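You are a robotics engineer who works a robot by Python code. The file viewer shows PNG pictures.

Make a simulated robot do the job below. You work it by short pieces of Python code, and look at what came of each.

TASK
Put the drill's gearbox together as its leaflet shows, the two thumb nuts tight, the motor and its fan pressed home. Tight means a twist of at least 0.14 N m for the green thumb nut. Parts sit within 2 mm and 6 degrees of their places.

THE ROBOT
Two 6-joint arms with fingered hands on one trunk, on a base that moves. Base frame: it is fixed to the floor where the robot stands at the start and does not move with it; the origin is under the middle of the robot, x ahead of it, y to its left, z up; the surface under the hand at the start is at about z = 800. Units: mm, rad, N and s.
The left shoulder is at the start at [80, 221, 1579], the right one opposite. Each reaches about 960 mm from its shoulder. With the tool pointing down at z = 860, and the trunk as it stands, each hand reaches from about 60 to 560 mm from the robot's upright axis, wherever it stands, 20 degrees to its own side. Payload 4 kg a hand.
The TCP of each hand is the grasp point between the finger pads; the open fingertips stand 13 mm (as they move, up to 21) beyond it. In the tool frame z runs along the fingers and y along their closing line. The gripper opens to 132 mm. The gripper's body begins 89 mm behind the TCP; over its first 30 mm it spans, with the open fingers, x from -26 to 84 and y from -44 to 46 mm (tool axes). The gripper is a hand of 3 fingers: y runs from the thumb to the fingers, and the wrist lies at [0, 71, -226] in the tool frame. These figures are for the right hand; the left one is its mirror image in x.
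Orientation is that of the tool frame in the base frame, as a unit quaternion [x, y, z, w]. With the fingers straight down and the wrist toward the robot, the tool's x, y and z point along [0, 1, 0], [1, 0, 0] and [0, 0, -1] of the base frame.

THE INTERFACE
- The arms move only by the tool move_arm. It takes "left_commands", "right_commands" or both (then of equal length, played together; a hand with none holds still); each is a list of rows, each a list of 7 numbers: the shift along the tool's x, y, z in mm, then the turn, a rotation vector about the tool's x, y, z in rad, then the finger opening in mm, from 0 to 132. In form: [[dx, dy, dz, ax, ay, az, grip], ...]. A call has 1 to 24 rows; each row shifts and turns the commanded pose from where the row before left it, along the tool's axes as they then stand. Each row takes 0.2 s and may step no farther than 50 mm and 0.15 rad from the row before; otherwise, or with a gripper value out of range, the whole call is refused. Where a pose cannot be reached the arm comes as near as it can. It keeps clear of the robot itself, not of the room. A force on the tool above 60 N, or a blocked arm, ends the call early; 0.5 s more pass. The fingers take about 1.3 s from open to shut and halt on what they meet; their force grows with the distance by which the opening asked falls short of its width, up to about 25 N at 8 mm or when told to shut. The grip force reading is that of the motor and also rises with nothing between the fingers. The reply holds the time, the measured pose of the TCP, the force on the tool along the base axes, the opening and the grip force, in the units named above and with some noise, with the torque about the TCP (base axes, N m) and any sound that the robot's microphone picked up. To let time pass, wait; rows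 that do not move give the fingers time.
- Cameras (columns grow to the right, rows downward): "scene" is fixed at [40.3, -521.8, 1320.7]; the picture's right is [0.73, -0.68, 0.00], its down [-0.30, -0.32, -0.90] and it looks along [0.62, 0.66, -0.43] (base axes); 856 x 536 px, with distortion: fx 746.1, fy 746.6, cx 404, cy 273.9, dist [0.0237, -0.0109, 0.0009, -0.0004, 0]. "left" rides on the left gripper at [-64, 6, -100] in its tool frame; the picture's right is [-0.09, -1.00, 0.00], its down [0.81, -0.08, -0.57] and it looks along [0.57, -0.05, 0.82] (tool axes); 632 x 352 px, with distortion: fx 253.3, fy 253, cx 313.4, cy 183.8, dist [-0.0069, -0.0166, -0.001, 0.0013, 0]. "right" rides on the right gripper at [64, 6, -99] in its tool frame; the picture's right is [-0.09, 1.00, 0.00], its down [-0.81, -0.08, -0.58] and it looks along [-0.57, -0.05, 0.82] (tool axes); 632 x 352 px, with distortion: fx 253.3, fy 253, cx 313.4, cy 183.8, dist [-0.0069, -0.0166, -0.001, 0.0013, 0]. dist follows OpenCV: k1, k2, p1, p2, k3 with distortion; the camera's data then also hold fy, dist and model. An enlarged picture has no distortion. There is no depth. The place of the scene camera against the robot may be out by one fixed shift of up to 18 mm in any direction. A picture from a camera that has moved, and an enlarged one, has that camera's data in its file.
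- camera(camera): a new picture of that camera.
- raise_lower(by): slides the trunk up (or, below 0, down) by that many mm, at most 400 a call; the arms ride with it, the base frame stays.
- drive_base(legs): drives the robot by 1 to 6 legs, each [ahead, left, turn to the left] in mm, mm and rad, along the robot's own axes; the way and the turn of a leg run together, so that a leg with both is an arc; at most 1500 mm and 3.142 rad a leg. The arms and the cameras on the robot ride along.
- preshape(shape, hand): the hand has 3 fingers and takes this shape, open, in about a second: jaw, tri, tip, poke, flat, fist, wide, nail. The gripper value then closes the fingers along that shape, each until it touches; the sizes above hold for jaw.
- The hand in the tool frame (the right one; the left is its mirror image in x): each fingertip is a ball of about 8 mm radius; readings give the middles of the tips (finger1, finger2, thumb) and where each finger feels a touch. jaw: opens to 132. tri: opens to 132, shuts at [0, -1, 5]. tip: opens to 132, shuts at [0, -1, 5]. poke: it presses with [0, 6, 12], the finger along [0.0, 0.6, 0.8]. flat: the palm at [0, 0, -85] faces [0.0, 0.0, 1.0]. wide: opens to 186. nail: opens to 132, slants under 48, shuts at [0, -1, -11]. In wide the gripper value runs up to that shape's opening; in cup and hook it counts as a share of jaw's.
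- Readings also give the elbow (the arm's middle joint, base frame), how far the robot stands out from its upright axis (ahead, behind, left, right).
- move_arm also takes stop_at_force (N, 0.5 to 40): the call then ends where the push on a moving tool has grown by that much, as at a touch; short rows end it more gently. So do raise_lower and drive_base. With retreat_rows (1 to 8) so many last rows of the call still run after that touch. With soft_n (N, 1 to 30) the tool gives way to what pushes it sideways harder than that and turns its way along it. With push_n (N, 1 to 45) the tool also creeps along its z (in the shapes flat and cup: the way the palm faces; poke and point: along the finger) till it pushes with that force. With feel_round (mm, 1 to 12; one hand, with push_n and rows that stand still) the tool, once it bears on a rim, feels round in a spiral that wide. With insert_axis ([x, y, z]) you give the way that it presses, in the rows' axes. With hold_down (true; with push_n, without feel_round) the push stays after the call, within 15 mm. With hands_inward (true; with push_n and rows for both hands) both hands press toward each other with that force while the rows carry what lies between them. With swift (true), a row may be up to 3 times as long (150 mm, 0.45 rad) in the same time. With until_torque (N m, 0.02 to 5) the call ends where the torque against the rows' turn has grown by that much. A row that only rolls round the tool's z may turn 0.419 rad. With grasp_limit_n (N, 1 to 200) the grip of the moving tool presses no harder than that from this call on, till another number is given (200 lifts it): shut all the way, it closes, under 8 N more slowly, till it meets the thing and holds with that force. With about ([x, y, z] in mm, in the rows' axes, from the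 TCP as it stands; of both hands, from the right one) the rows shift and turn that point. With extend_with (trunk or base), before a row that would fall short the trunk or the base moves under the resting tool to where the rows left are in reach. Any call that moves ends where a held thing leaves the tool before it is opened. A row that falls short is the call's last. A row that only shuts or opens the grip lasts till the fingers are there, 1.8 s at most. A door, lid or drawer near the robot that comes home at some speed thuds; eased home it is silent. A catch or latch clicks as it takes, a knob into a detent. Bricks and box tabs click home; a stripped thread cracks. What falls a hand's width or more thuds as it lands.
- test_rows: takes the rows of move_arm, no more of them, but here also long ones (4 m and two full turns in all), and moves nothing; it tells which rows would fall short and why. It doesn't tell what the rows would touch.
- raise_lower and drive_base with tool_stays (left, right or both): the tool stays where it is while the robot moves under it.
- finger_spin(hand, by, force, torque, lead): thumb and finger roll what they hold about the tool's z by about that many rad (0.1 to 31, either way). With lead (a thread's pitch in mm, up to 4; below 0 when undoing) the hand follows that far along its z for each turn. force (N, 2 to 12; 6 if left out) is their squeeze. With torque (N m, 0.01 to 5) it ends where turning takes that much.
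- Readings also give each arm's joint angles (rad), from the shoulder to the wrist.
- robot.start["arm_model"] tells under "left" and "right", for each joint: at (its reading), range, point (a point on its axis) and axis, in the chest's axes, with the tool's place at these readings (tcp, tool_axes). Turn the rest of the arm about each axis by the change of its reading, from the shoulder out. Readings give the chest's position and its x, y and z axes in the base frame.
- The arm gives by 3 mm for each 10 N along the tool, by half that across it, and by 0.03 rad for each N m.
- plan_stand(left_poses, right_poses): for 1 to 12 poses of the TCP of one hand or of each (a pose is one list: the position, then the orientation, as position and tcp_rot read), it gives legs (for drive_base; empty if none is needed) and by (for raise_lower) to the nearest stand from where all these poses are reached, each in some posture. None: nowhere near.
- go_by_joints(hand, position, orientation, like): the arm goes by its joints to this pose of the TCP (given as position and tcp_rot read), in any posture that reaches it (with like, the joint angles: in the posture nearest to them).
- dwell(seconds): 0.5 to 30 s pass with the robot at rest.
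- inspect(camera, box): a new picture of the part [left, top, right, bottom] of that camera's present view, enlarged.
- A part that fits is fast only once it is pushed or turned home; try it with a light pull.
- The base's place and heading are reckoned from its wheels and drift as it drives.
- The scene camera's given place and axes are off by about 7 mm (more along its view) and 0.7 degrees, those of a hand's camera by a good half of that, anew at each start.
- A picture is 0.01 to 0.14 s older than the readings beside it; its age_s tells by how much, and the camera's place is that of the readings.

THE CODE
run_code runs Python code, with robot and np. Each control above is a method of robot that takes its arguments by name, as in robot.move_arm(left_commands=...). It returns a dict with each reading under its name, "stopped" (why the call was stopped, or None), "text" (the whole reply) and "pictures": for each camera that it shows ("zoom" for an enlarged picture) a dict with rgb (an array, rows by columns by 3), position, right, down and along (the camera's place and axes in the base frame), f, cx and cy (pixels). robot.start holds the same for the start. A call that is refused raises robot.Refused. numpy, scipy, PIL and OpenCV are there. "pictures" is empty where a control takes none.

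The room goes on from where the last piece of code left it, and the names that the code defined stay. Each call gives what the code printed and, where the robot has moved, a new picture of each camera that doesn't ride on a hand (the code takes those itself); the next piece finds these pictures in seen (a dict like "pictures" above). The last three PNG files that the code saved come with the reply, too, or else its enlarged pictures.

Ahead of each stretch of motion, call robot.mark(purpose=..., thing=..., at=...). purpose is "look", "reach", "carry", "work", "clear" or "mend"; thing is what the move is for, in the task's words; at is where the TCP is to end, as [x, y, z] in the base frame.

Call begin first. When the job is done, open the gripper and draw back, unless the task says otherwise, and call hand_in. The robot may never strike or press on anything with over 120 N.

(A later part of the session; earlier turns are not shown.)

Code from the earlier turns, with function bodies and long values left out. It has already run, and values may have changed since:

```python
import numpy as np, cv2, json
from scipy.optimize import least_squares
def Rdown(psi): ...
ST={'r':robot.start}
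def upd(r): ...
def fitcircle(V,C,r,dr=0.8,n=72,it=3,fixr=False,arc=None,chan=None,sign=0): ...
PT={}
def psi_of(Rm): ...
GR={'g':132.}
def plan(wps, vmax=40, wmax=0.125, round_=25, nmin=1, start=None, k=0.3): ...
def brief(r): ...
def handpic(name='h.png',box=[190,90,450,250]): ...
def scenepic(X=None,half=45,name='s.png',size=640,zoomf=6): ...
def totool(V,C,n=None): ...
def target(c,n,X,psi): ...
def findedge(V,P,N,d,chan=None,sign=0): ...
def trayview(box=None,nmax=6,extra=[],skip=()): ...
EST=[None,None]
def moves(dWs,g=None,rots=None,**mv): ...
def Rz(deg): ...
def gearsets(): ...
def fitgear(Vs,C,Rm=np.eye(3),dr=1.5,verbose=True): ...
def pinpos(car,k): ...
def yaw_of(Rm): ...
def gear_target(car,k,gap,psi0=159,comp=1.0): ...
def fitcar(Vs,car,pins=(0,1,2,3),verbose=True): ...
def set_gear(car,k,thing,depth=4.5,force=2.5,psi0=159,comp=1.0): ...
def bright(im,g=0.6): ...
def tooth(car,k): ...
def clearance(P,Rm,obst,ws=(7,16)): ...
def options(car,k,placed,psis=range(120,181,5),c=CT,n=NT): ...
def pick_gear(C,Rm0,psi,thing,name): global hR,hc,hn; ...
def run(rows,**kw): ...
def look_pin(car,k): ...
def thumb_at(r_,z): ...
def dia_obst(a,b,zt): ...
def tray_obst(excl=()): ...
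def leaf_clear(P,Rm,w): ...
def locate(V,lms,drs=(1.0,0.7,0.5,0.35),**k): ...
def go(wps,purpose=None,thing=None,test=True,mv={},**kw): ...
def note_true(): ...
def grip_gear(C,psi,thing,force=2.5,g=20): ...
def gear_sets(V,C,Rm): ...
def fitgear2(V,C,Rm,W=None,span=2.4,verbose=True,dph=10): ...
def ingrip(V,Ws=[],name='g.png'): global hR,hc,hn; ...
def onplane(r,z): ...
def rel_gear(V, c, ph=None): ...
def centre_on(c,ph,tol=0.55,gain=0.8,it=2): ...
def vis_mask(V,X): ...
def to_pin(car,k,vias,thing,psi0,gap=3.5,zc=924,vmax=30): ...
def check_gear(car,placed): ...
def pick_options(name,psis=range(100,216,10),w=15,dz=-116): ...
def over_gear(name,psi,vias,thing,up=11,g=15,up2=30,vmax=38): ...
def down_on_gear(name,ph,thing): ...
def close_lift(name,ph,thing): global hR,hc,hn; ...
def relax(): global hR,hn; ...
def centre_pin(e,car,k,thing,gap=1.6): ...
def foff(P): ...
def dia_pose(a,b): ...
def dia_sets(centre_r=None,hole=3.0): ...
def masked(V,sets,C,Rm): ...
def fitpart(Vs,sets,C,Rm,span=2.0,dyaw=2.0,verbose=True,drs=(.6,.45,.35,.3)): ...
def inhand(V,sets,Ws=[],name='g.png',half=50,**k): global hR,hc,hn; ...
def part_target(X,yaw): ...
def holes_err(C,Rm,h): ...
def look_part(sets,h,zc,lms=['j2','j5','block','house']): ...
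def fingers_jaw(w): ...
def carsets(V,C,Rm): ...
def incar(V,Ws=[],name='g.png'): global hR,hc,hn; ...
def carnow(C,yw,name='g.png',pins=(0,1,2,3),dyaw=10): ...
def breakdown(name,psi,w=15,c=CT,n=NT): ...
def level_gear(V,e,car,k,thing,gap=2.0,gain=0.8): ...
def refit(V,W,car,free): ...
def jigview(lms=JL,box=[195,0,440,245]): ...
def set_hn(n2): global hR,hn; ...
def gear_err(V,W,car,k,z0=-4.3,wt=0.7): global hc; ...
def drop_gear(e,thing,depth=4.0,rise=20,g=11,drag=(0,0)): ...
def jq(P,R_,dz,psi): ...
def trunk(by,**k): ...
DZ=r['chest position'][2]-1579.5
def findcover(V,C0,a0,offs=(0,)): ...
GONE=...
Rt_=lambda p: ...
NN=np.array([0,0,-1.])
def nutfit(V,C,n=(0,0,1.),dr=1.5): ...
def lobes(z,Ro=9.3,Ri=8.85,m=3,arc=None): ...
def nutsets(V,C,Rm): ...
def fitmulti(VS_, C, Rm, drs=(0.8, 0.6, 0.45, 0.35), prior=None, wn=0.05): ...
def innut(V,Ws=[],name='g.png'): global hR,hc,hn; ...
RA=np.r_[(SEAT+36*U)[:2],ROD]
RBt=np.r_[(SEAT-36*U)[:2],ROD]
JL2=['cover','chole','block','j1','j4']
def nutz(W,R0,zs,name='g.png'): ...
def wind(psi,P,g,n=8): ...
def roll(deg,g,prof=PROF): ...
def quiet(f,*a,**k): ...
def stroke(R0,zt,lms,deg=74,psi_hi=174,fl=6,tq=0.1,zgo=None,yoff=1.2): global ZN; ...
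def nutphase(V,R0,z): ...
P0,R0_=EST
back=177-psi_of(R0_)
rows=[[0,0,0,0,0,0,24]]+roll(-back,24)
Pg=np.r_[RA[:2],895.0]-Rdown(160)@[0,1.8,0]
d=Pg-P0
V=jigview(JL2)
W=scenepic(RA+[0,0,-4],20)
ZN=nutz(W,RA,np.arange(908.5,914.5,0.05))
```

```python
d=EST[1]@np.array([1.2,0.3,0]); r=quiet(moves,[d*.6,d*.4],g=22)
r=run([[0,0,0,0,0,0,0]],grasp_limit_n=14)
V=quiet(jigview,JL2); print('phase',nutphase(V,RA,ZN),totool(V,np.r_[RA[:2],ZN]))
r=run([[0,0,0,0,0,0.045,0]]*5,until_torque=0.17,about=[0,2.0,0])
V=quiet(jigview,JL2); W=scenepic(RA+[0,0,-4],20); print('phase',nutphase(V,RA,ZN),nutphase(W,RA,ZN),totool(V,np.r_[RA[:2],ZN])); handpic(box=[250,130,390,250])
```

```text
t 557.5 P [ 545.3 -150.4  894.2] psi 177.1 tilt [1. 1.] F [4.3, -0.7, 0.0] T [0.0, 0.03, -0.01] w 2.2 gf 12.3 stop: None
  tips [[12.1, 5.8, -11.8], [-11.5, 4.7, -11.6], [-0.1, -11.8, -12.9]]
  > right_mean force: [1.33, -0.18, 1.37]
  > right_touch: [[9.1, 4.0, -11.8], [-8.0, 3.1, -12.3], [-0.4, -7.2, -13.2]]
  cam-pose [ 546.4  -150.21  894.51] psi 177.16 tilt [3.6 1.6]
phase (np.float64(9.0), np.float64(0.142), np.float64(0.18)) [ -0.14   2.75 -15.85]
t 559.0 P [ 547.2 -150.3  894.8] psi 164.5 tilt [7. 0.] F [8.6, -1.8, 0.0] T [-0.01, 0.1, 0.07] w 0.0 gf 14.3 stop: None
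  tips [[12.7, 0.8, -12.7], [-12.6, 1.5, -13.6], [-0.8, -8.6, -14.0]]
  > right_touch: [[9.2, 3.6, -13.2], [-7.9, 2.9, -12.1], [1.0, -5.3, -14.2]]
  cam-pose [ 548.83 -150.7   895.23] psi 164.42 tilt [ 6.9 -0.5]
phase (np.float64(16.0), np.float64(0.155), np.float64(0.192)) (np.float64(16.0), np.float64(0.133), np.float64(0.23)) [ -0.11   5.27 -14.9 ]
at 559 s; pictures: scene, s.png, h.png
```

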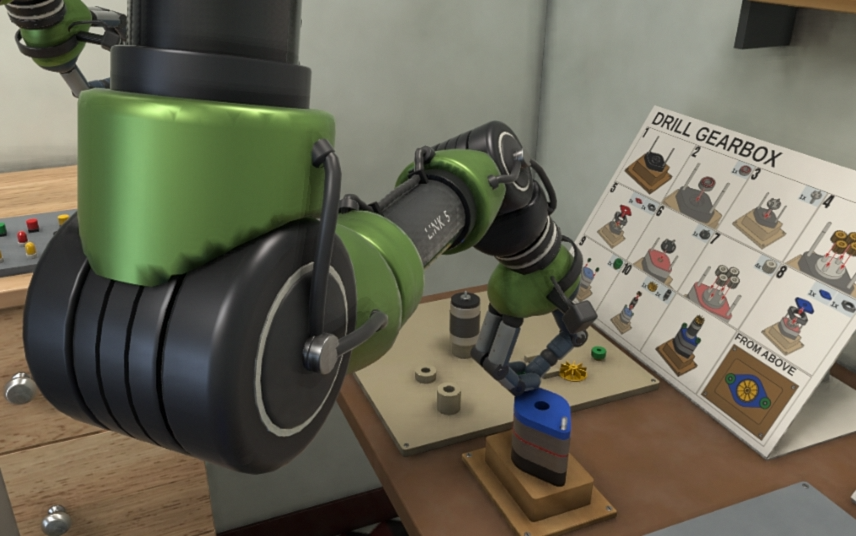

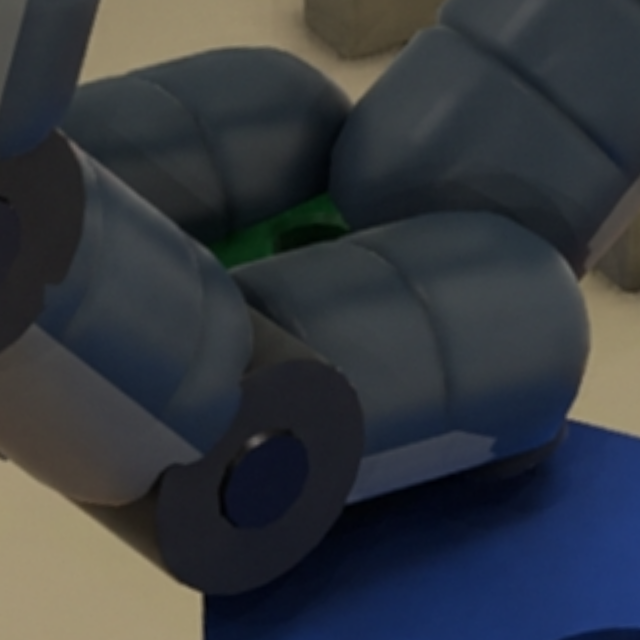

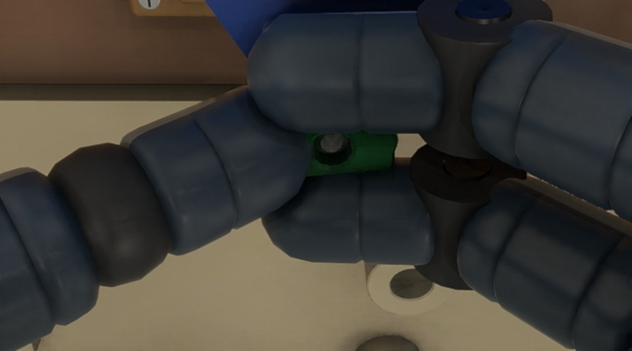

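```python
r=run([[0,0,0,0,0,0,24]])
V=jigview(JL2); W=scenepic(RA+[0,0,-4],20); ZN=nutz(W,RA,np.arange(908.5,914.5,0.05)); print(totool(V,np.r_[RA[:2],ZN]))
def lobephase(V,R0,z):
    c=fitcircle(V,np.r_[R0[:2],z],2.9,1.2)[0]; o=V.pose()[0]; az=np.arctan2(c[1]-o[1],c[0]-o[0]); th=az+np.radians(np.linspace(-77,77,120))
    N=np.c_[np.cos(th),np.sin(th),0*th]; P=c+9.05*N-[0,0,0.3]; m=vis_mask(V,P); E,w=findedge(V,P[m],N[m],0.9); rr=np.linalg.norm((E-c)[:,:2],axis=1); t=th[m]
    A=np.c_[np.ones(len(t)),np.cos(t),np.sin(t),np.cos(14*t),np.sin(14*t)]
    s=least_squares(lambda x:w*(A@x-rr),[9,0,0,0,0],loss='cauchy',f_scale=0.08).x
    return round(float(np.degrees(np.arctan2(s[4],s[3]))/14%(360/14)),1),round(float(np.hypot(s[3],s[4])),2),int(m.sum())
print('phase',nutphase(V,RA,ZN),nutphase(W,RA,ZN),lobephase(V,RA,ZN),lobephase(W,RA,ZN))
```

```text
t 560.8 P [ 546.7 -149.8  895.1] psi 164.3 tilt [ 7. -2.] F [-0.2, -0.5, -0.1] T [-0.02, -0.03, -0.01] w 23.5 gf 0.0 stop: None
  tips [[12.1, 20.1, -9.9], [-12.1, 21.0, -11.1], [0.4, -20.8, -10.5]]
  > right_mean force: [2.58, -1.0, -0.4]
  cam-pose [ 547.33 -150.99  894.83] psi 164.39 tilt [ 7.1 -0.2]
  locate dv [ 0.37  5.32  1.33 -0.79  1.09  0.02] inl [(39, 45), (32, 32), (1, 7), (8, 10), (20, 24)]
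  true [ 547.8  -150.25  895.43] psi 164.51
  nut top 910.00 phase 10 score 2.04
[  0.25   4.62 -14.54]
phase (np.float64(0.5), np.float64(0.161), np.float64(0.178)) (np.float64(2.5), np.float64(0.161), np.float64(0.186)) (13.1, 0.18, 120) (13.1, 0.1, 120)
at 561 s; pictures: scene, s.png, g.png
```

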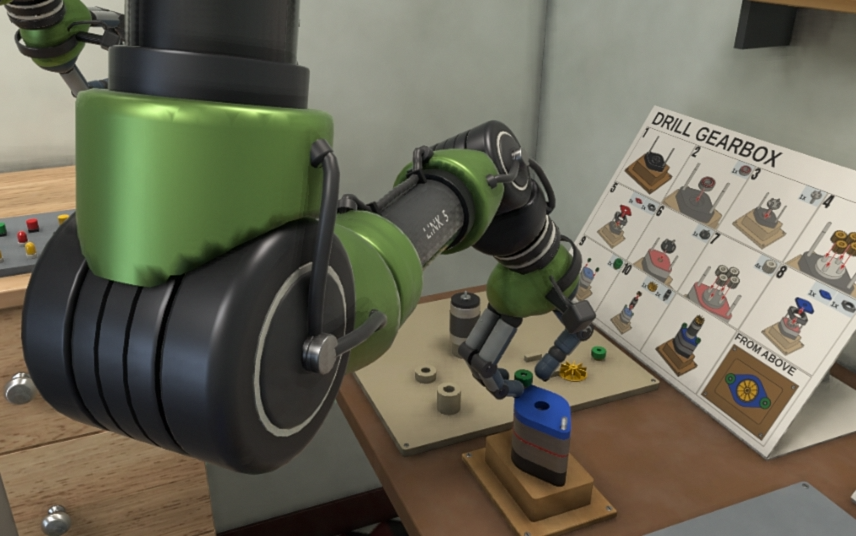

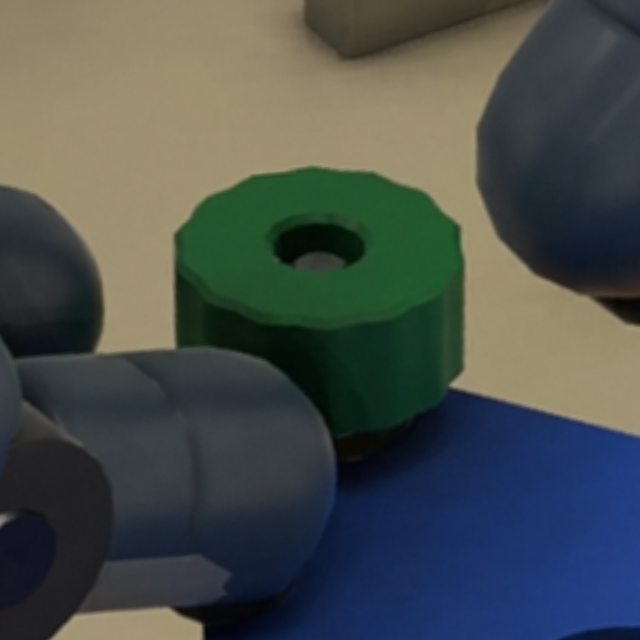

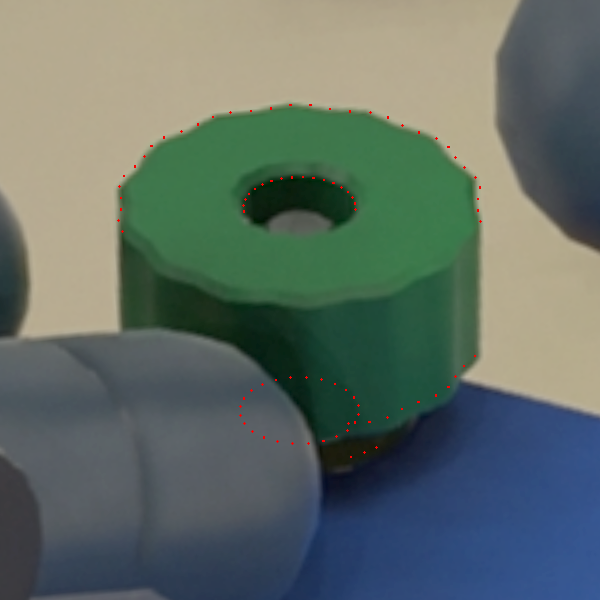

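```python
Pg=np.r_[RA[:2],895.0]-Rdown(177)@[0,2.0,0]
r=quiet(wind,177,Pg,22,n=3); V=jigview(JL2); print(totool(V,np.r_[RA[:2],ZN]),lobephase(V,RA,ZN))
t0=ST['r']['clock']
r=upd(robot.finger_spin(hand='right',by=0.6,force=12,torque=0.2,lead=0.05)); brief(r); print(r['clock']-t0); GR['g']=r['right_width']
V=jigview(JL2); W=scenepic(RA+[0,0,-4],20); print(totool(V,np.r_[RA[:2],ZN]),lobephase(V,RA,ZN),lobephase(W,RA,ZN)); handpic(box=[250,130,390,250])
```

```text
locate dv [-2.68  6.06  0.54 -0.73  0.03  0.29] inl [(37, 43), (30, 32), (3, 13), (0, 0), (24, 24)]
  true [ 542.8  -147.94  894.79] psi 176.92
[  1.43  -0.64 -15.2 ] (13.9, 0.18, 120)
t 569.1 P [ 546.8 -149.5  896.1] psi 142.6 tilt [-3. -4.] F [-0.4, -0.4, -0.4] T [0.0, 0.01, -0.03] w 10.4 gf 3.3 stop: None
  tips [[12.2, 13.3, -10.3], [-12.4, 13.4, -12.2], [0.4, -13.4, -13.5]]
  > right_mean force: [0.62, -2.03, 0.14]
  > right_touch: [[7.5, 8.1, -10.5], -, [0.3, -6.1, -12.8]]
  > fingers rolled: 0.593
  > strokes: 1
7.2000000000000455
  locate dv [ 1.69  7.07  1.78 -0.08  1.07 -0.19] inl [(41, 46), (32, 32), (1, 20), (24, 24), (0, 1)]
  true [ 546.93 -150.69  895.73] psi 142.61
[  1.14   3.66 -14.27] (9.3, 0.17, 120) (7.0, 0.1, 120)
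at 569 s; pictures: scene, s.png, h.png
```

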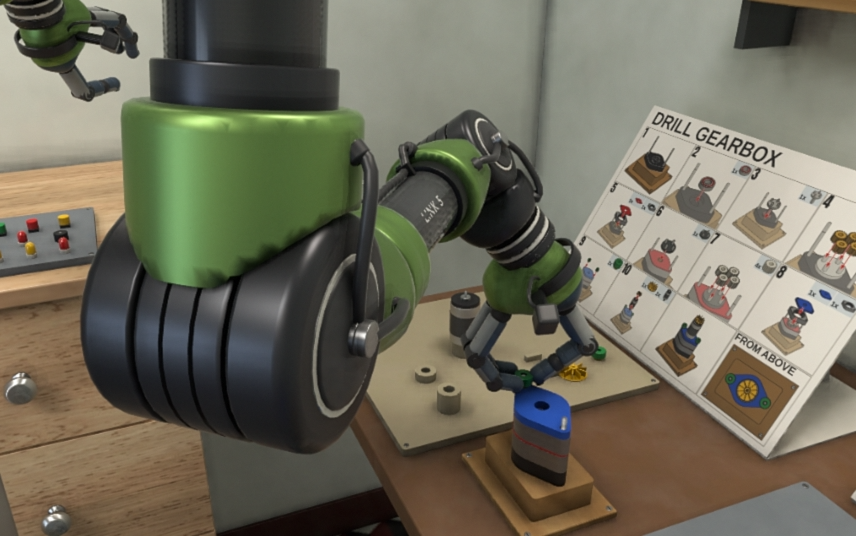

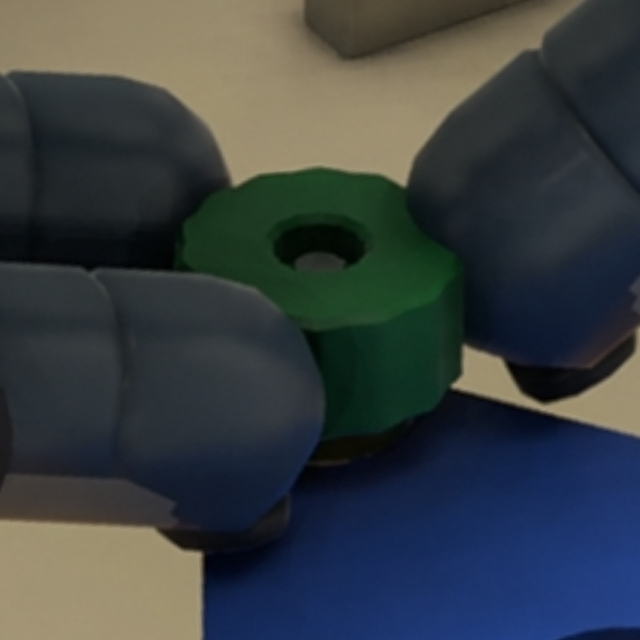

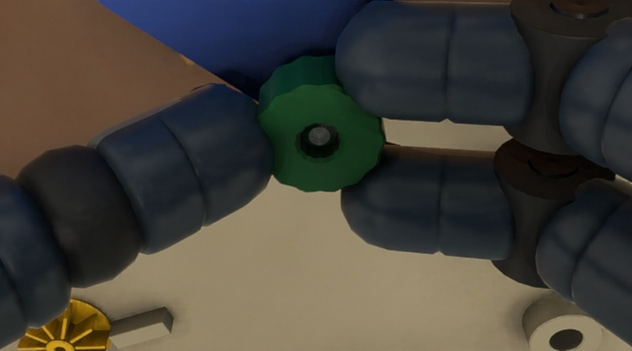

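```python
Wref=W
r=quiet(run,[[0,0,0,0,0,0,22]])
Pg=np.r_[RA[:2],895.0]-Rdown(177)@[0,2.4,0]
r=quiet(wind,177,Pg,22,n=4); V=quiet(jigview,JL2); ct=totool(V,np.r_[RA[:2],ZN]); print(ct,lobephase(V,RA,ZN))
if abs(ct[0])>0.7 or abs(ct[1]-2.4)>1.0:
    d=EST[1]@np.array([ct[0],ct[1]-2.4,0])*0.85; r=quiet(moves,[d*.6,d*.4],g=22)
r=quiet(run,[[0,0,0,0,0,0,0]],grasp_limit_n=8)
def probe(R0,lms):
    V=quiet(jigview,lms); r=ST['r']; ct=totool(V,np.r_[R0[:2],ZN]); rr=(EST[1]@ct)/1000; F=np.array(r['right_contact_force']); T=np.array(r['right_ft_torque'])-np.cross(rr,F)
    print('psi %.1f'%psi_of(EST[1]),'phase',lobephase(V,R0,ZN),'ct',np.round(ct,1),'F',F,'Tz %.3f'%T[2],'w',r['right_width'],r['right_finger_force'],r['right_fingertips'],r['stopped']); return V
V=probe(RA,JL2)
for i in range(4):
    r=quiet(run,[[0,0,0,0,0,0.078,0]]*2,until_torque=0.18,about=[0,2.4,0]); V=probe(RA,JL2)
    if r['stopped']: break
handpic(box=[250,130,390,250])
```

```text
[ -0.41   2.69 -14.76] (10.1, 0.18, 120)
psi 177.1 phase (9.6, 0.17, 118) ct [ -0.3   3.4 -15.2] F [ 3.   0.2 -0.3] Tz -0.018 w 8.9 8.3 [[12.9, 12.6, -10.6], [-12.4, 10.3, -10.6], [0.8, -12.5, -12.4]] None
psi 168.3 phase (8.8, 0.18, 118) ct [ -0.1   3.5 -14.9] F [1.  0.  0.3] Tz -0.009 w 9.0 6.4 [[12.9, 12.6, -10.6], [-12.3, 12.0, -10.9], [0.8, -12.5, -12.4]] None
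psi 158.8 phase (6.5, 0.2, 106) ct [  0.2   3.  -15.3] F [ 4.2 -0.5  0.6] Tz 0.012 w 6.6 7.8 [[11.4, 9.2, -12.3], [-12.0, 8.3, -13.6], [0.7, -11.3, -13.4]] None
psi 150.2 phase (6.2, 0.26, 91) ct [ -0.    4.3 -14.6] F [ 5.3 -1.2  0.5] Tz 0.037 w 3.2 8.4 [[12.3, 8.9, -11.9], [-12.1, 7.5, -13.2], [-0.4, -9.0, -13.1]] None
psi 141.3 phase (10.2, 0.03, 100) ct [ -0.3   3.9 -14.8] F [ 4.6 -2.9  1.4] Tz 0.004 w 1.8 8.1 [[12.0, 6.4, -12.0], [-12.0, 5.1, -11.2], [-0.4, -9.0, -13.1]] None
at 577 s; pictures: scene, h.png
```

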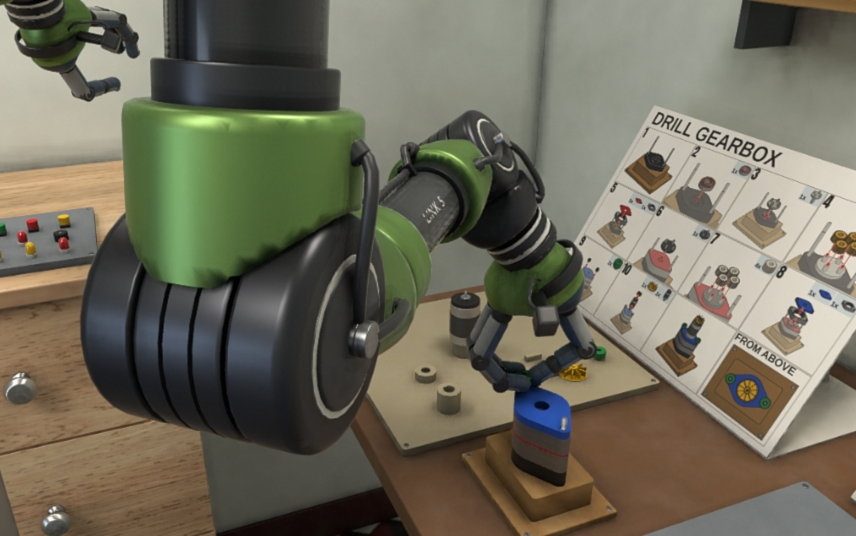

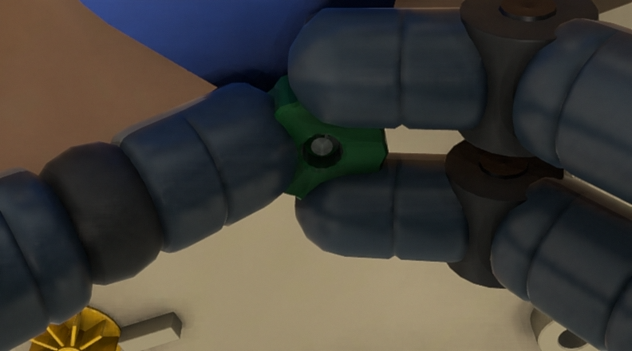

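```python
r=quiet(run,[[0,0,0,0,0,0,22]])
Pg=np.r_[RA[:2],ZN-6.3]-Rdown(176)@[0,0.3,0]; robot.mark(purpose='work',thing='green thumb nut',at=[float(x) for x in Pg])
r=quiet(wind,176,Pg,20,n=5); V=quiet(jigview,JL2); ct=totool(V,np.r_[RA[:2],ZN]); print(ct,lobephase(V,RA,ZN))
def recentre(R0,lms,goal,g,tol=(0.55,0.9,0.6),it=2):
    for i in range(it):
        V=quiet(jigview,lms); e=totool(V,np.r_[R0[:2],ZN])-goal
        if (np.abs(e)<tol).all(): break
        d=EST[1]@e*0.85; quiet(moves,[d*.6,d*.4],g=g)
    V=quiet(jigview,lms); print('  centred',np.round(totool(V,np.r_[R0[:2],ZN]),2)); return V
NG=np.array([-0.2,0.3,-6.3]); V=recentre(RA,JL2,NG,20)
r=run([[0,0,0,0,0,0,0]],grasp_limit_n=18); V=probe(RA,JL2); handpic(box=[250,110,390,230]); W=scenepic(RA+[0,0,0],20)
```

```text
[ 0.46 -0.31 -5.78] (7.5, 0.18, 120)
  centred [-0.26  1.17 -7.05]
t 583.0 P [ 544.5 -149.9  902.1] psi 176.2 tilt [-4. -1.] F [-0.6, 0.7, 1.6] T [0.0, -0.03, 0.01] w 6.5 gf 16.5 stop: None
  tips [[12.2, 10.9, -9.8], [-12.0, 10.4, -9.9], [0.0, -10.4, -14.3]]
  > right_mean force: [-0.03, -0.13, 1.36]
  > right_touch: [[6.7, 6.3, -3.3], [-6.9, 5.1, -3.3], [-1.2, -9.1, -4.4]]
  cam-pose [ 543.66 -150.94  904.22] psi 176.14 tilt [-6.2 -0.6]
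psi 176.2 phase (9.5, 0.17, 76) ct [-0.3  1.2 -6.2] F [-0.6  0.7  1.6] Tz 0.011 w 6.5 16.5 [[12.2, 10.9, -9.8], [-12.0, 10.4, -9.9], [0.0, -10.4, -14.3]] None
at 583 s; pictures: scene, h.png, s.png
```

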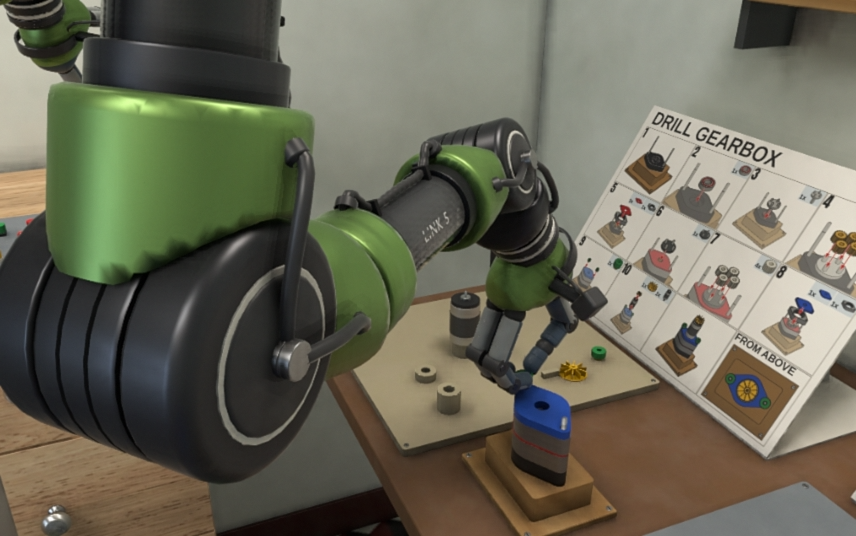

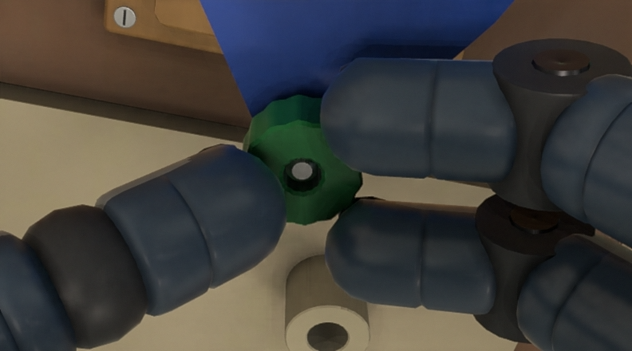

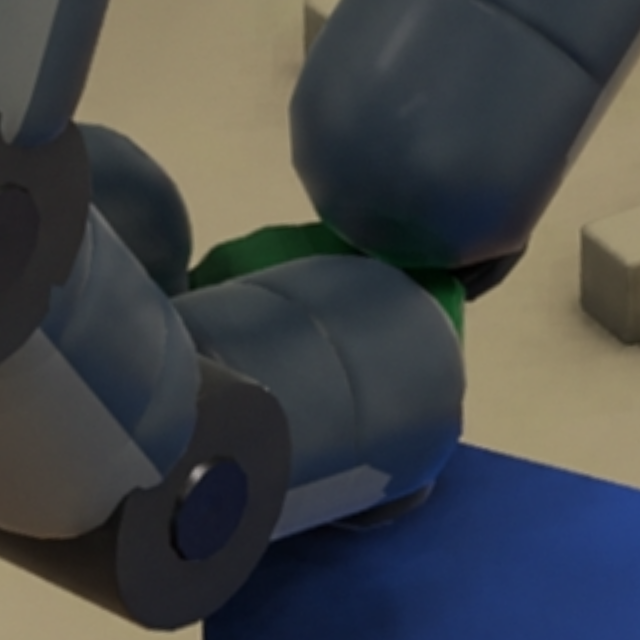

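```python
for i in range(3):
    r=quiet(run,[[0,0,0,0,0,0.078,0]]*2,until_torque=0.18,about=[0,0.8,0]); V=probe(RA,JL2); print('    ',r.get('right_touch'))
    if r['stopped'] or r['right_width']<3 or abs(r['right_ft_torque'][2])>0.15: break
handpic(box=[250,110,390,230])
```

```text
psi 167.7 phase (0.6, 0.13, 80) ct [-0.2  1.1 -6.3] F [ 2.  -1.2  2.2] Tz 0.050 w 6.4 18.1 [[11.4, 11.0, -10.8], [-12.4, 9.4, -12.0], [0.0, -10.4, -14.3]] None
     [[7.3, 5.2, -3.5], [-7.0, 4.9, -2.4], [-2.2, -9.2, -3.9]]
psi 158.5 phase (20.7, 0.16, 79) ct [-0.1  1.2 -6.3] F [0.7 0.5 1.1] Tz 0.071 w 6.4 18.1 [[11.4, 11.0, -10.8], [-12.4, 9.4, -12.0], [0.0, -10.4, -14.3]] None
     [[6.8, 5.8, -3.6], [-6.7, 4.9, -3.5], [-3.0, -8.9, -4.0]]
psi 149.6 phase (12.9, 0.19, 78) ct [-0.2  1.1 -6.3] F [2.  2.2 1.3] Tz 0.103 w 6.4 18.0 [[12.0, 9.5, -10.8], [-12.4, 9.4, -12.0], [0.0, -10.4, -14.3]] None
     [[7.5, 5.5, -3.7], [-6.6, 5.0, -3.3], [-1.8, -8.9, -4.1]]
at 585 s; pictures: scene, h.png
```

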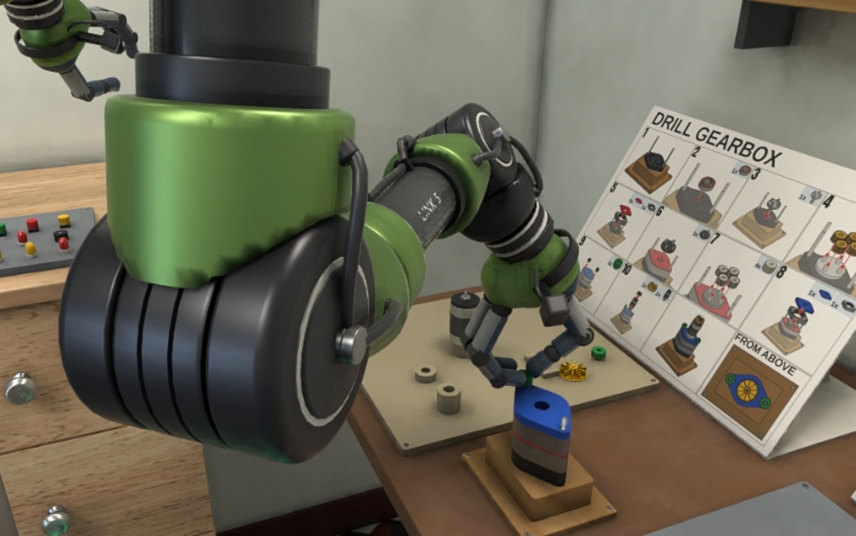

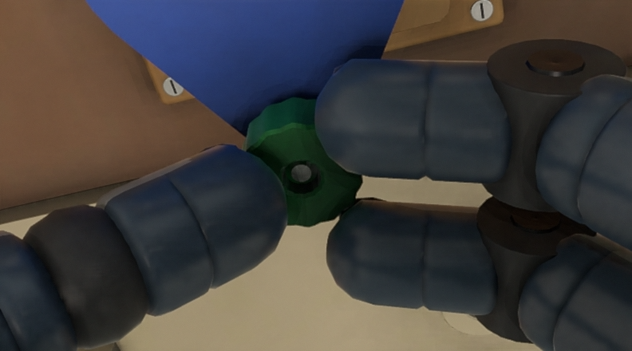

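```python
for i in range(5):
    r=quiet(run,[[0,0,0,0,0,0.07,0]]*2,until_torque=0.15,about=[0,1.0,0]); V=probe(RA,JL2); print('    ',r.get('right_touch'))
    if r['stopped'] or r['right_width']<3 or r['right_ft_torque'][2]>0.2: break
print(r['text'].split('chest axes')[1][80:])
handpic(box=[250,110,390,230])
```

```text
psi 141.6 phase (4.9, 0.08, 79) ct [-0.1  1.1 -6.2] F [ 1.2  2.7 -0.8] Tz 0.083 w 6.4 18.0 [[12.0, 9.5, -10.8], [-12.4, 9.4, -12.0], [0.0, -10.4, -14.3]] None
     [[6.8, 4.6, -3.7], [-6.3, 4.7, -3.7], [0.5, -9.0, -3.9]]
psi 133.6 phase (21.4, 0.09, 79) ct [-0.1  0.9 -6.3] F [ 4.   1.3 -0.1] Tz 0.094 w 6.4 18.5 [[12.0, 9.5, -10.8], [-12.4, 9.4, -12.0], [0.0, -10.4, -14.3]] None
     [[7.1, 5.1, -4.3], [-7.6, 5.1, -2.5], [1.2, -8.0, -4.2]]
psi 125.6 phase (15.4, 0.17, 78) ct [-0.   0.8 -6.3] F [3.3 0.1 0.8] Tz 0.112 w 6.4 18.2 [[12.0, 9.5, -10.8], [-12.4, 9.4, -12.0], [0.0, -10.4, -14.3]] None
     [[6.4, 5.1, -3.7], [-7.0, 5.4, -4.0], [0.9, -10.1, -4.3]]
psi 117.7 phase (7.6, 0.17, 77) ct [-0.   0.7 -6.1] F [4.6 1.3 1.6] Tz 0.153 w 6.4 18.0 [[12.0, 9.5, -10.8], [-12.4, 9.4, -12.0], [0.0, -10.4, -14.3]] None
     [[7.1, 5.1, -4.3], [-7.1, 5.0, -3.2], [2.7, -8.8, -4.5]]
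psi 109.7 phase (25.0, 0.14, 78) ct [ 0.   0.8 -6.2] F [4.4 0.3 1.4] Tz 0.173 w 6.4 17.9 [[12.0, 9.5, -10.8], [-12.4, 9.4, -12.0], [0.0, -10.4, -14.3]] None
     [[6.1, 4.4, -4.8], [-6.5, 5.2, -4.7], [1.6, -8.5, -4.5]]
at 590 s; pictures: scene, h.png
```

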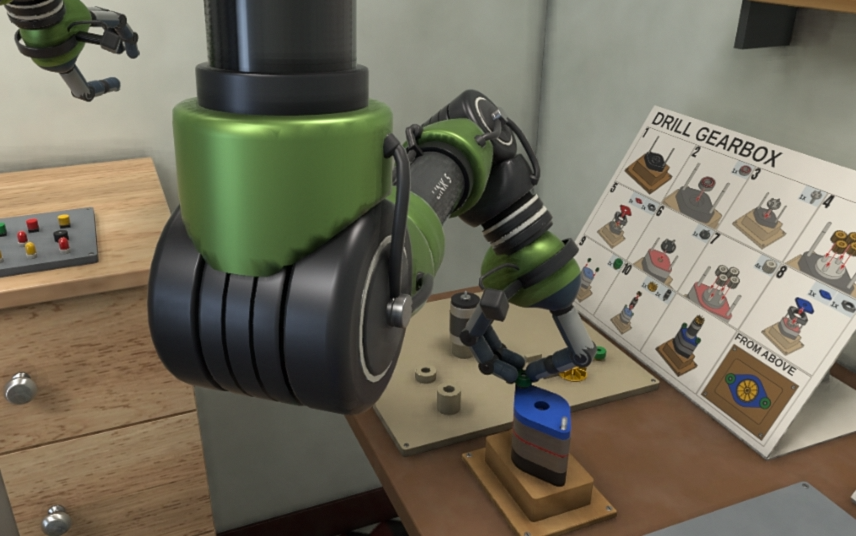

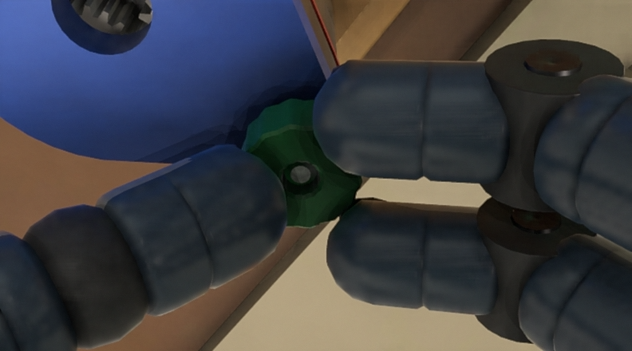

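```python
for i in range(2):
    r=quiet(run,[[0,0,0,0,0,0.07,0]]*2,until_torque=0.12,about=[0,0.8,0]); V=probe(RA,JL2); print('    ',r.get('right_touch'),r['right_joint angles'])
    if r['stopped'] or r['right_width']<3 or r['right_ft_torque'][2]>0.22: break
print(r['text'].split('chest axes')[1][80:])
handpic(box=[250,110,390,230])
```

```text
psi 102.0 phase (20.6, 0.13, 82) ct [-0.4  1.  -5.9] F [4.5 1.5 0.5] Tz 0.105 w 6.8 18.2 [[12.0, 9.5, -10.8], [-11.8, 11.6, -11.0], [0.0, -10.4, -14.3]] None
     [[6.7, 5.5, -3.4], [-6.3, 6.2, -4.1], [0.0, -9.4, -4.6]] [-0.077, -0.216, 0.0, 1.838, -0.693, -1.806, -1.367]
psi 93.4 phase (19.2, 0.15, 83) ct [-1.1  1.2 -5.6] F [3.1 1.3 2.3] Tz 0.143 w 6.8 18.0 [[11.9, 9.4, -11.0], [-11.4, 12.1, -9.7], [0.0, -10.4, -14.3]] None
     [[7.6, 4.6, -4.2], [-6.7, 7.0, -3.3], [-0.3, -8.7, -4.7]] [-0.063, -0.19, 0.0, 1.817, -0.668, -1.894, -1.264]
at 591 s; pictures: scene, h.png
```

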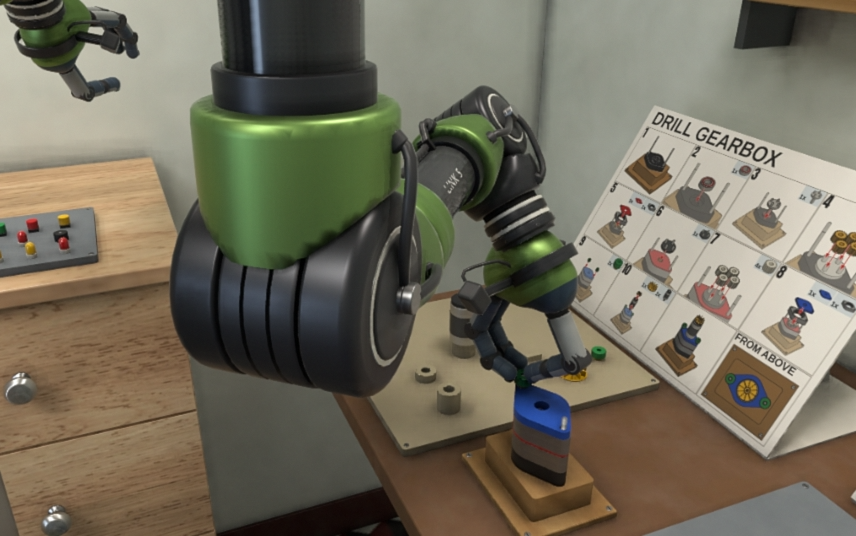

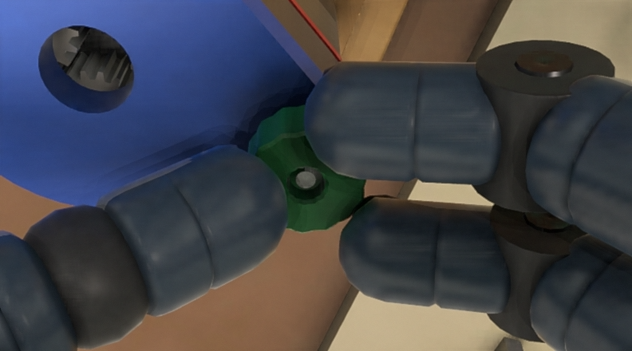

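```python
r=quiet(run,[[0,0,0,0,0,0,20]])
NG=np.array([-0.1,0.8,-7.4])
Pg=np.r_[RA[:2],ZN]-Rdown(150)@NG
r=quiet(wind,150,Pg,20,n=5); V=recentre(RA,JL2,NG,20,it=1); print(lobephase(V,RA,ZN))
r=quiet(run,[[0,0,0,0,0,0,0]],grasp_limit_n=30); V=probe(RA,JL2); print('    ',r.get('right_touch'))
for i in range(4):
    r=quiet(run,[[0,0,0,0,0,0.06,0]]*2,about=[0,0.9,0]); V=probe(RA,JL2); print('    ',r.get('right_touch'),r['text'].split('chest axes')[1][80:])
    if r['stopped'] or r['right_width']<3 or r['right_ft_torque'][2]>0.225: break
handpic(box=[250,110,390,230])
```

```text
centred [ 0.69  1.19 -8.37]
(21.1, 0.18, 120)
psi 150.0 phase (21.2, 0.18, 72) ct [ 1.   0.3 -7.3] F [-0.7  2.   0.4] Tz -0.058 w 8.7 15.0 [[12.2, 11.3, -10.7], [-11.7, 6.9, -11.8], [-0.1, -12.7, -15.2]] None
     [[6.6, 6.2, -3.4], [-7.3, 2.9, -5.7], [-0.7, -11.1, -6.0]]
psi 143.7 phase (21.2, 0.18, 62) ct [ 0.8 -0.  -6.4] F [-0.4  1.5  0.6] Tz 0.181 w 6.9 22.8 [[11.9, 9.8, -10.1], [-11.3, 6.4, -11.5], [0.0, -12.4, -13.0]] None
     [[7.0, 5.4, -3.1], [-7.2, 2.6, -4.1], [1.1, -10.2, -4.8]] 
psi 137.0 phase (15.1, 0.17, 88) ct [ 0.9 -0.1 -6.5] F [2.5 1.7 0.4] Tz 0.239 w 6.9 25.4 [[11.9, 9.8, -10.1], [-11.2, 8.6, -11.3], [0.3, -12.9, -15.0]] None
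     [[6.7, 5.1, -2.8], [-6.7, 1.5, -4.7], [1.2, -9.4, -5.6]]
at 598 s; pictures: scene, h.png
```

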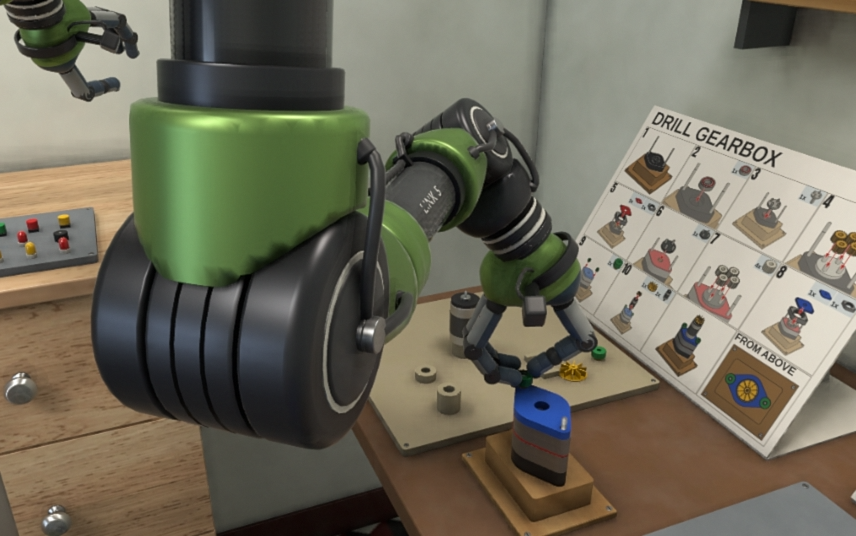

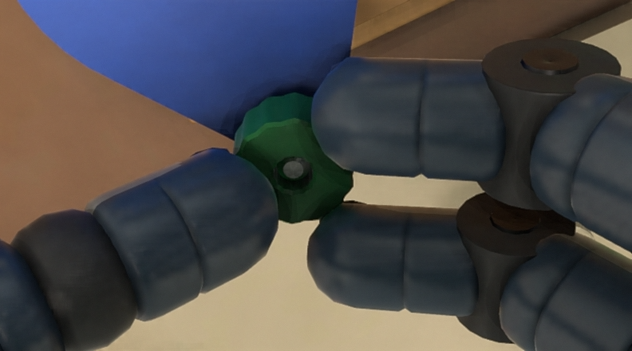

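```python
robot.mark(purpose='clear',thing='green thumb nut',at=[float(x) for x in EST[0]+[0,0,22]])
r=quiet(run,[[0,0,0,0,0,0,25]])
W=scenepic(RA+[0,0,-3],20); print(nutz(W,RA,np.arange(908.5,914.5,0.05),name=None),lobephase(W,RA,ZN))
NUTA=(np.r_[RA[:2],0],9.3,910.0)
NC=np.array([0.0,2.7,-14.2]); Pg,Rg=target(NC,NN,PT['nut1'],112)
wps=[(EST[0]+[2,1,24],EST[1],25),((690,-110,900),Rdown(120),25),(Pg+[-6,0,52],Rg,25),(Pg+[0,0,21],Rg,25)]
rows,out=plan(wps,start=tuple(EST),vmax=32,round_=16)
print(min(clearance(P_,R_,tray_obst(['nut1'])+[NUTA],(25,)) for P_,R_ in out[1:]),min(leaf_clear(P_,R_,25) for P_,R_ in out))
r=go(wps,'reach','green thumb nut',vmax=32,round_=16)
V=trayview([272,115,362,190],skip=['nut1']); handpic()
c,r_,c2,r2=nutfit(V,PT['nut1'],dr=2.4); print(totool(V,c2),c2-PT['nut1'])
```

```text
nut top 910.00 phase 13 score 1.68
909.9999999999986 (14.6, 0.13, 120)
14.289540616434873 32.587728430436734
t 602.2 P [ 762.8 -104.9  828.4] psi 112.0 tilt [ 6. -1.] F [-0.3, 0.1, -0.1] T [-0.02, 0.02, 0.01] w 24.5 gf 0.0 stop: None
  tips [[12.5, 19.4, -11.2], [-12.7, 20.0, -11.2], [-0.2, -20.7, -12.5]]
  cam-pose [ 762.9  -105.27  826.95] psi 112.03 tilt [5.2 0.7]
  lm ['fan', 's3']
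  locate dv [-0.26 -0.52 -0.66  0.02  0.26 -0.89] inl [(31, 32), (12, 32)]
  true [ 762.65 -105.4   827.85] psi 112.04
  hole [762.97 -98.38 821.61] r 2.87 e 0.04 rim [762.96 -98.39 821.61] r 8.95 e 0.08
[-2.91  6.35  6.27] [-0.13 -0.07  0.  ]
at 602 s; pictures: scene, s.png, h.png
```

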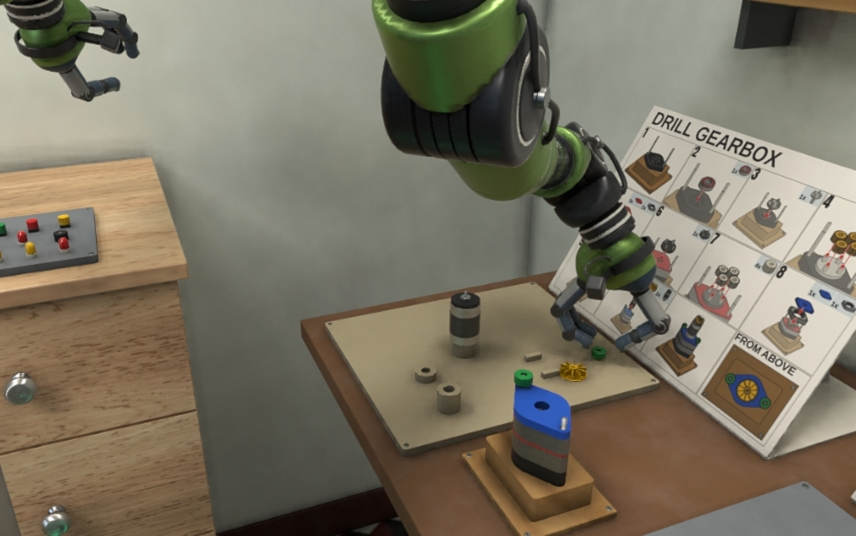

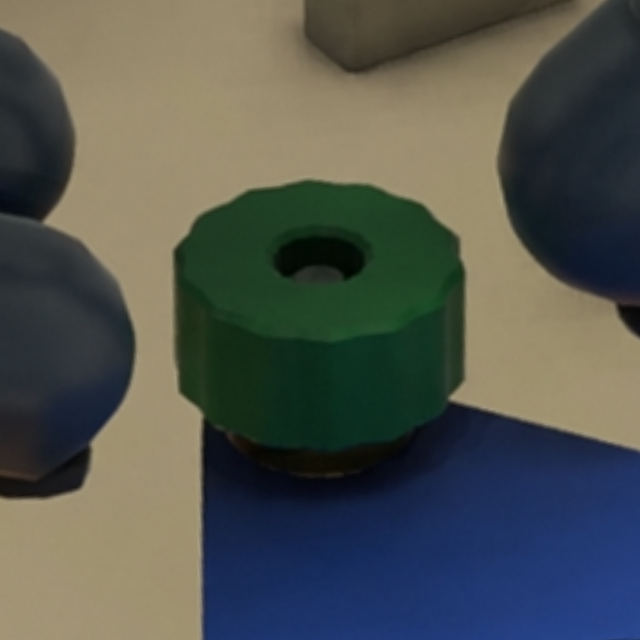

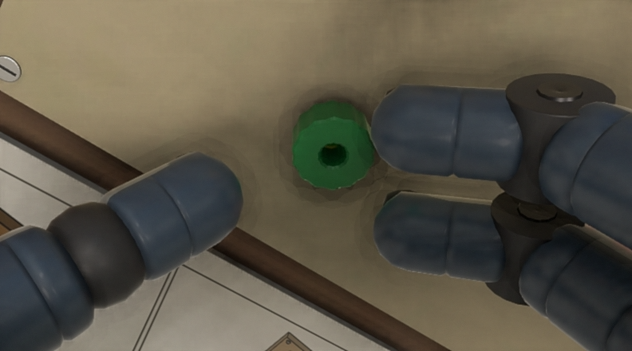

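```python
NUT1=np.r_[c2[:2],821.6]; ct=totool(V,c2); d=EST[1]@(ct-NC)+[0,0,1.3]; print(d)
robot.mark(purpose='reach',thing='green thumb nut',at=[float(x) for x in EST[0]+d])
r=moves([d*[.5,.5,.14],d*[.4,.4,.22],d*[.1,.1,.25],d*[0,0,.21],d*[0,0,.12],d*[0,0,.06]],stop_at_force=2.5)
V=trayview([262,140,372,250],skip=['nut1']); handpic(box=[200,120,440,255])
c,r_,c2,r2=nutfit(V,NUT1,dr=2.4); ct=totool(V,c2); print(ct,c2-NUT1)
```

```text
[  1.32   4.57 -19.15]
t 603.8 P [765.4 -97.3 809.1] psi 112.0 tilt [ 7. -3.] F [-0.2, -0.2, -0.4] T [0.02, -0.03, 0.03] w 24.5 gf 0.1 stop: None
  tips [[12.5, 19.4, -11.2], [-12.7, 20.0, -11.2], [-0.2, -20.7, -12.5]]
  cam-pose [765.05 -96.66 809.45] psi 111.96 tilt [ 6.  -0.6]
  lm ['fan', 's3']
  locate dv [ 0.23 -0.68 -0.86 -0.96 -0.64  0.28] inl [(30, 31), (18, 32)]
  true [764.97 -97.77 808.83] psi 111.98
  hole [763.04 -98.37 821.6 ] r 2.87 e 0.04 rim [763.06 -98.38 821.6 ] r 8.99 e 0.10
[  1.97   0.21 -12.77] [0.1  0.01 0.  ]
at 604 s; pictures: scene, h.png
```

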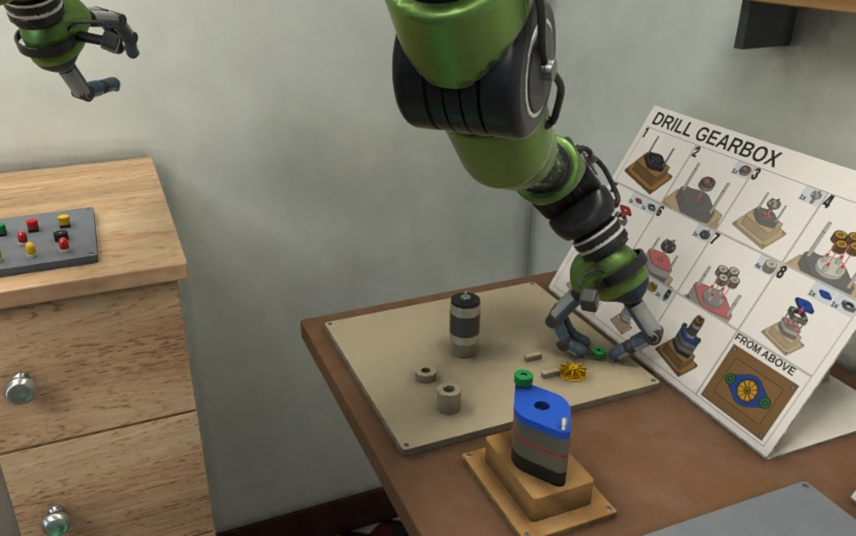

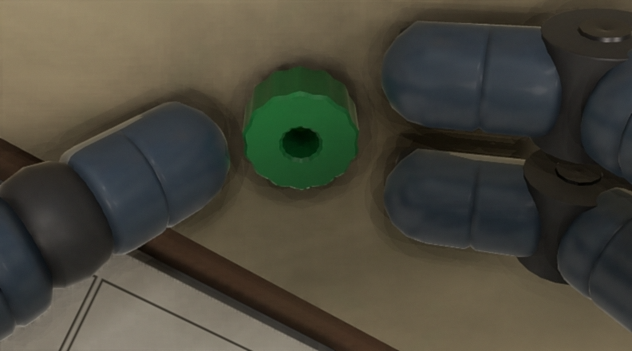

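```python
d=EST[1]@np.array([ct[0]*0.8,(ct[1]-2.7)*0.8,0.4])
r=moves([d*.6,d*.4,(0,0,0),(0,0,0),(0,0,0)],push_n=2)
V=quiet(trayview,[262,140,372,250],skip=['nut1']); c,r_,c2,r2=nutfit(V,NUT1,dr=2.4); ct=totool(V,c2); print(ct)
if abs(ct[0])<1.0 and abs(ct[1]-2.7)<1.5 and ct[2]<-13:
    r=run([[0,0,0,0,0,0,0]],grasp_limit_n=5,push_n=2); GONE.add('nut1')
    robot.mark(purpose='carry',thing='green thumb nut',at=[float(x) for x in EST[0]+[0,0,16]])
    r=moves([(0,0,2),(0,0,3),(0,0,5),(0,0,6)])
handpic(box=[200,120,440,255])
for psi in (178,174,170,100,94,88): print(psi,jq(RBt+[0,0,-3],Rdown(psi),DZ,psi))
```

```text
t 605.0 P [763.8 -98.1 808.6] psi 112.0 tilt [ 5. -3.] F [0.1, 0.7, 1.7] T [-0.04, -0.01, 0.02] w 25.7 gf 0.1 stop: None
  tips [[12.5, 19.4, -11.2], [-12.7, 20.0, -11.2], [0.0, -21.6, -12.7]]
  > right_mean force: [0.34, 0.63, 2.22]
  > right_touch: [-, -, [1.0, -19.2, -2.3]]
  cam-pose [764.97 -99.24 806.13] psi 112.02 tilt [ 3.6 -1.1]
  hole [762.89 -98.33 821.6 ] r 2.86 e 0.04 rim [762.89 -98.35 821.6 ] r 8.96 e 0.09
[  0.69   2.13 -14.22]
t 606.4 P [763.8 -99.1 806.7] psi 112.0 tilt [ 7. -3.] F [0.4, -0.1, 0.9] T [0.02, 0.02, 0.0] w 9.8 gf 5.0 stop: None
  tips [[11.5, 11.7, -10.3], [-11.6, 11.7, -10.5], [0.5, -14.1, -13.5]]
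  > right_touch: [[7.0, 7.7, -11.1], [-6.7, 8.4, -10.9], [0.7, -7.5, -12.1]]
  cam-pose [ 764.19 -100.81  807.79] psi 111.90 tilt [ 4.  -1.8]
t 607.7 P [ 763.1 -100.1  823.7] psi 112.0 tilt [ 7. -3.] F [-0.1, -0.4, -0.1] T [-0.01, 0.04, -0.01] w 9.8 gf 4.7 stop: None
  tips [[11.5, 11.7, -10.3], [-11.6, 11.7, -10.5], [0.5, -14.1, -13.5]]
  > right_touch: [[6.8, 6.9, -11.3], [-7.0, 8.3, -10.8], [0.7, -7.5, -11.3]]
  cam-pose [ 764.63 -100.18  822.59] psi 111.94 tilt [ 5.9 -1.3]
178 (array([ 0.37, -0.53,  0.  ,  2.06, -0.09, -0.84, -3.  ]), np.float64(0.4), np.float64(0.0))
174 (array([ 0.35, -0.53,  0.  ,  2.06, -0.17, -0.85, -2.88]), np.float64(0.0), np.float64(0.12))
170 (array([ 0.32, -0.53,  0.  ,  2.06, -0.24, -0.87, -2.76]), np.float64(0.0), np.float64(0.24))
100 (array([ 0.12, -0.34,  0.  ,  1.94, -0.7 , -1.69, -1.48]), np.float64(0.0), np.float64(0.32))
94 (array([ 0.13, -0.32,  0.  ,  1.93, -0.69, -1.75, -1.41]), np.float64(0.0), np.float64(0.25))
88 (array([ 0.14, -0.3 ,  0.  ,  1.91, -0.68, -1.82, -1.33]), np.float64(0.0), np.float64(0.19))
at 608 s; pictures: scene, h.png
```

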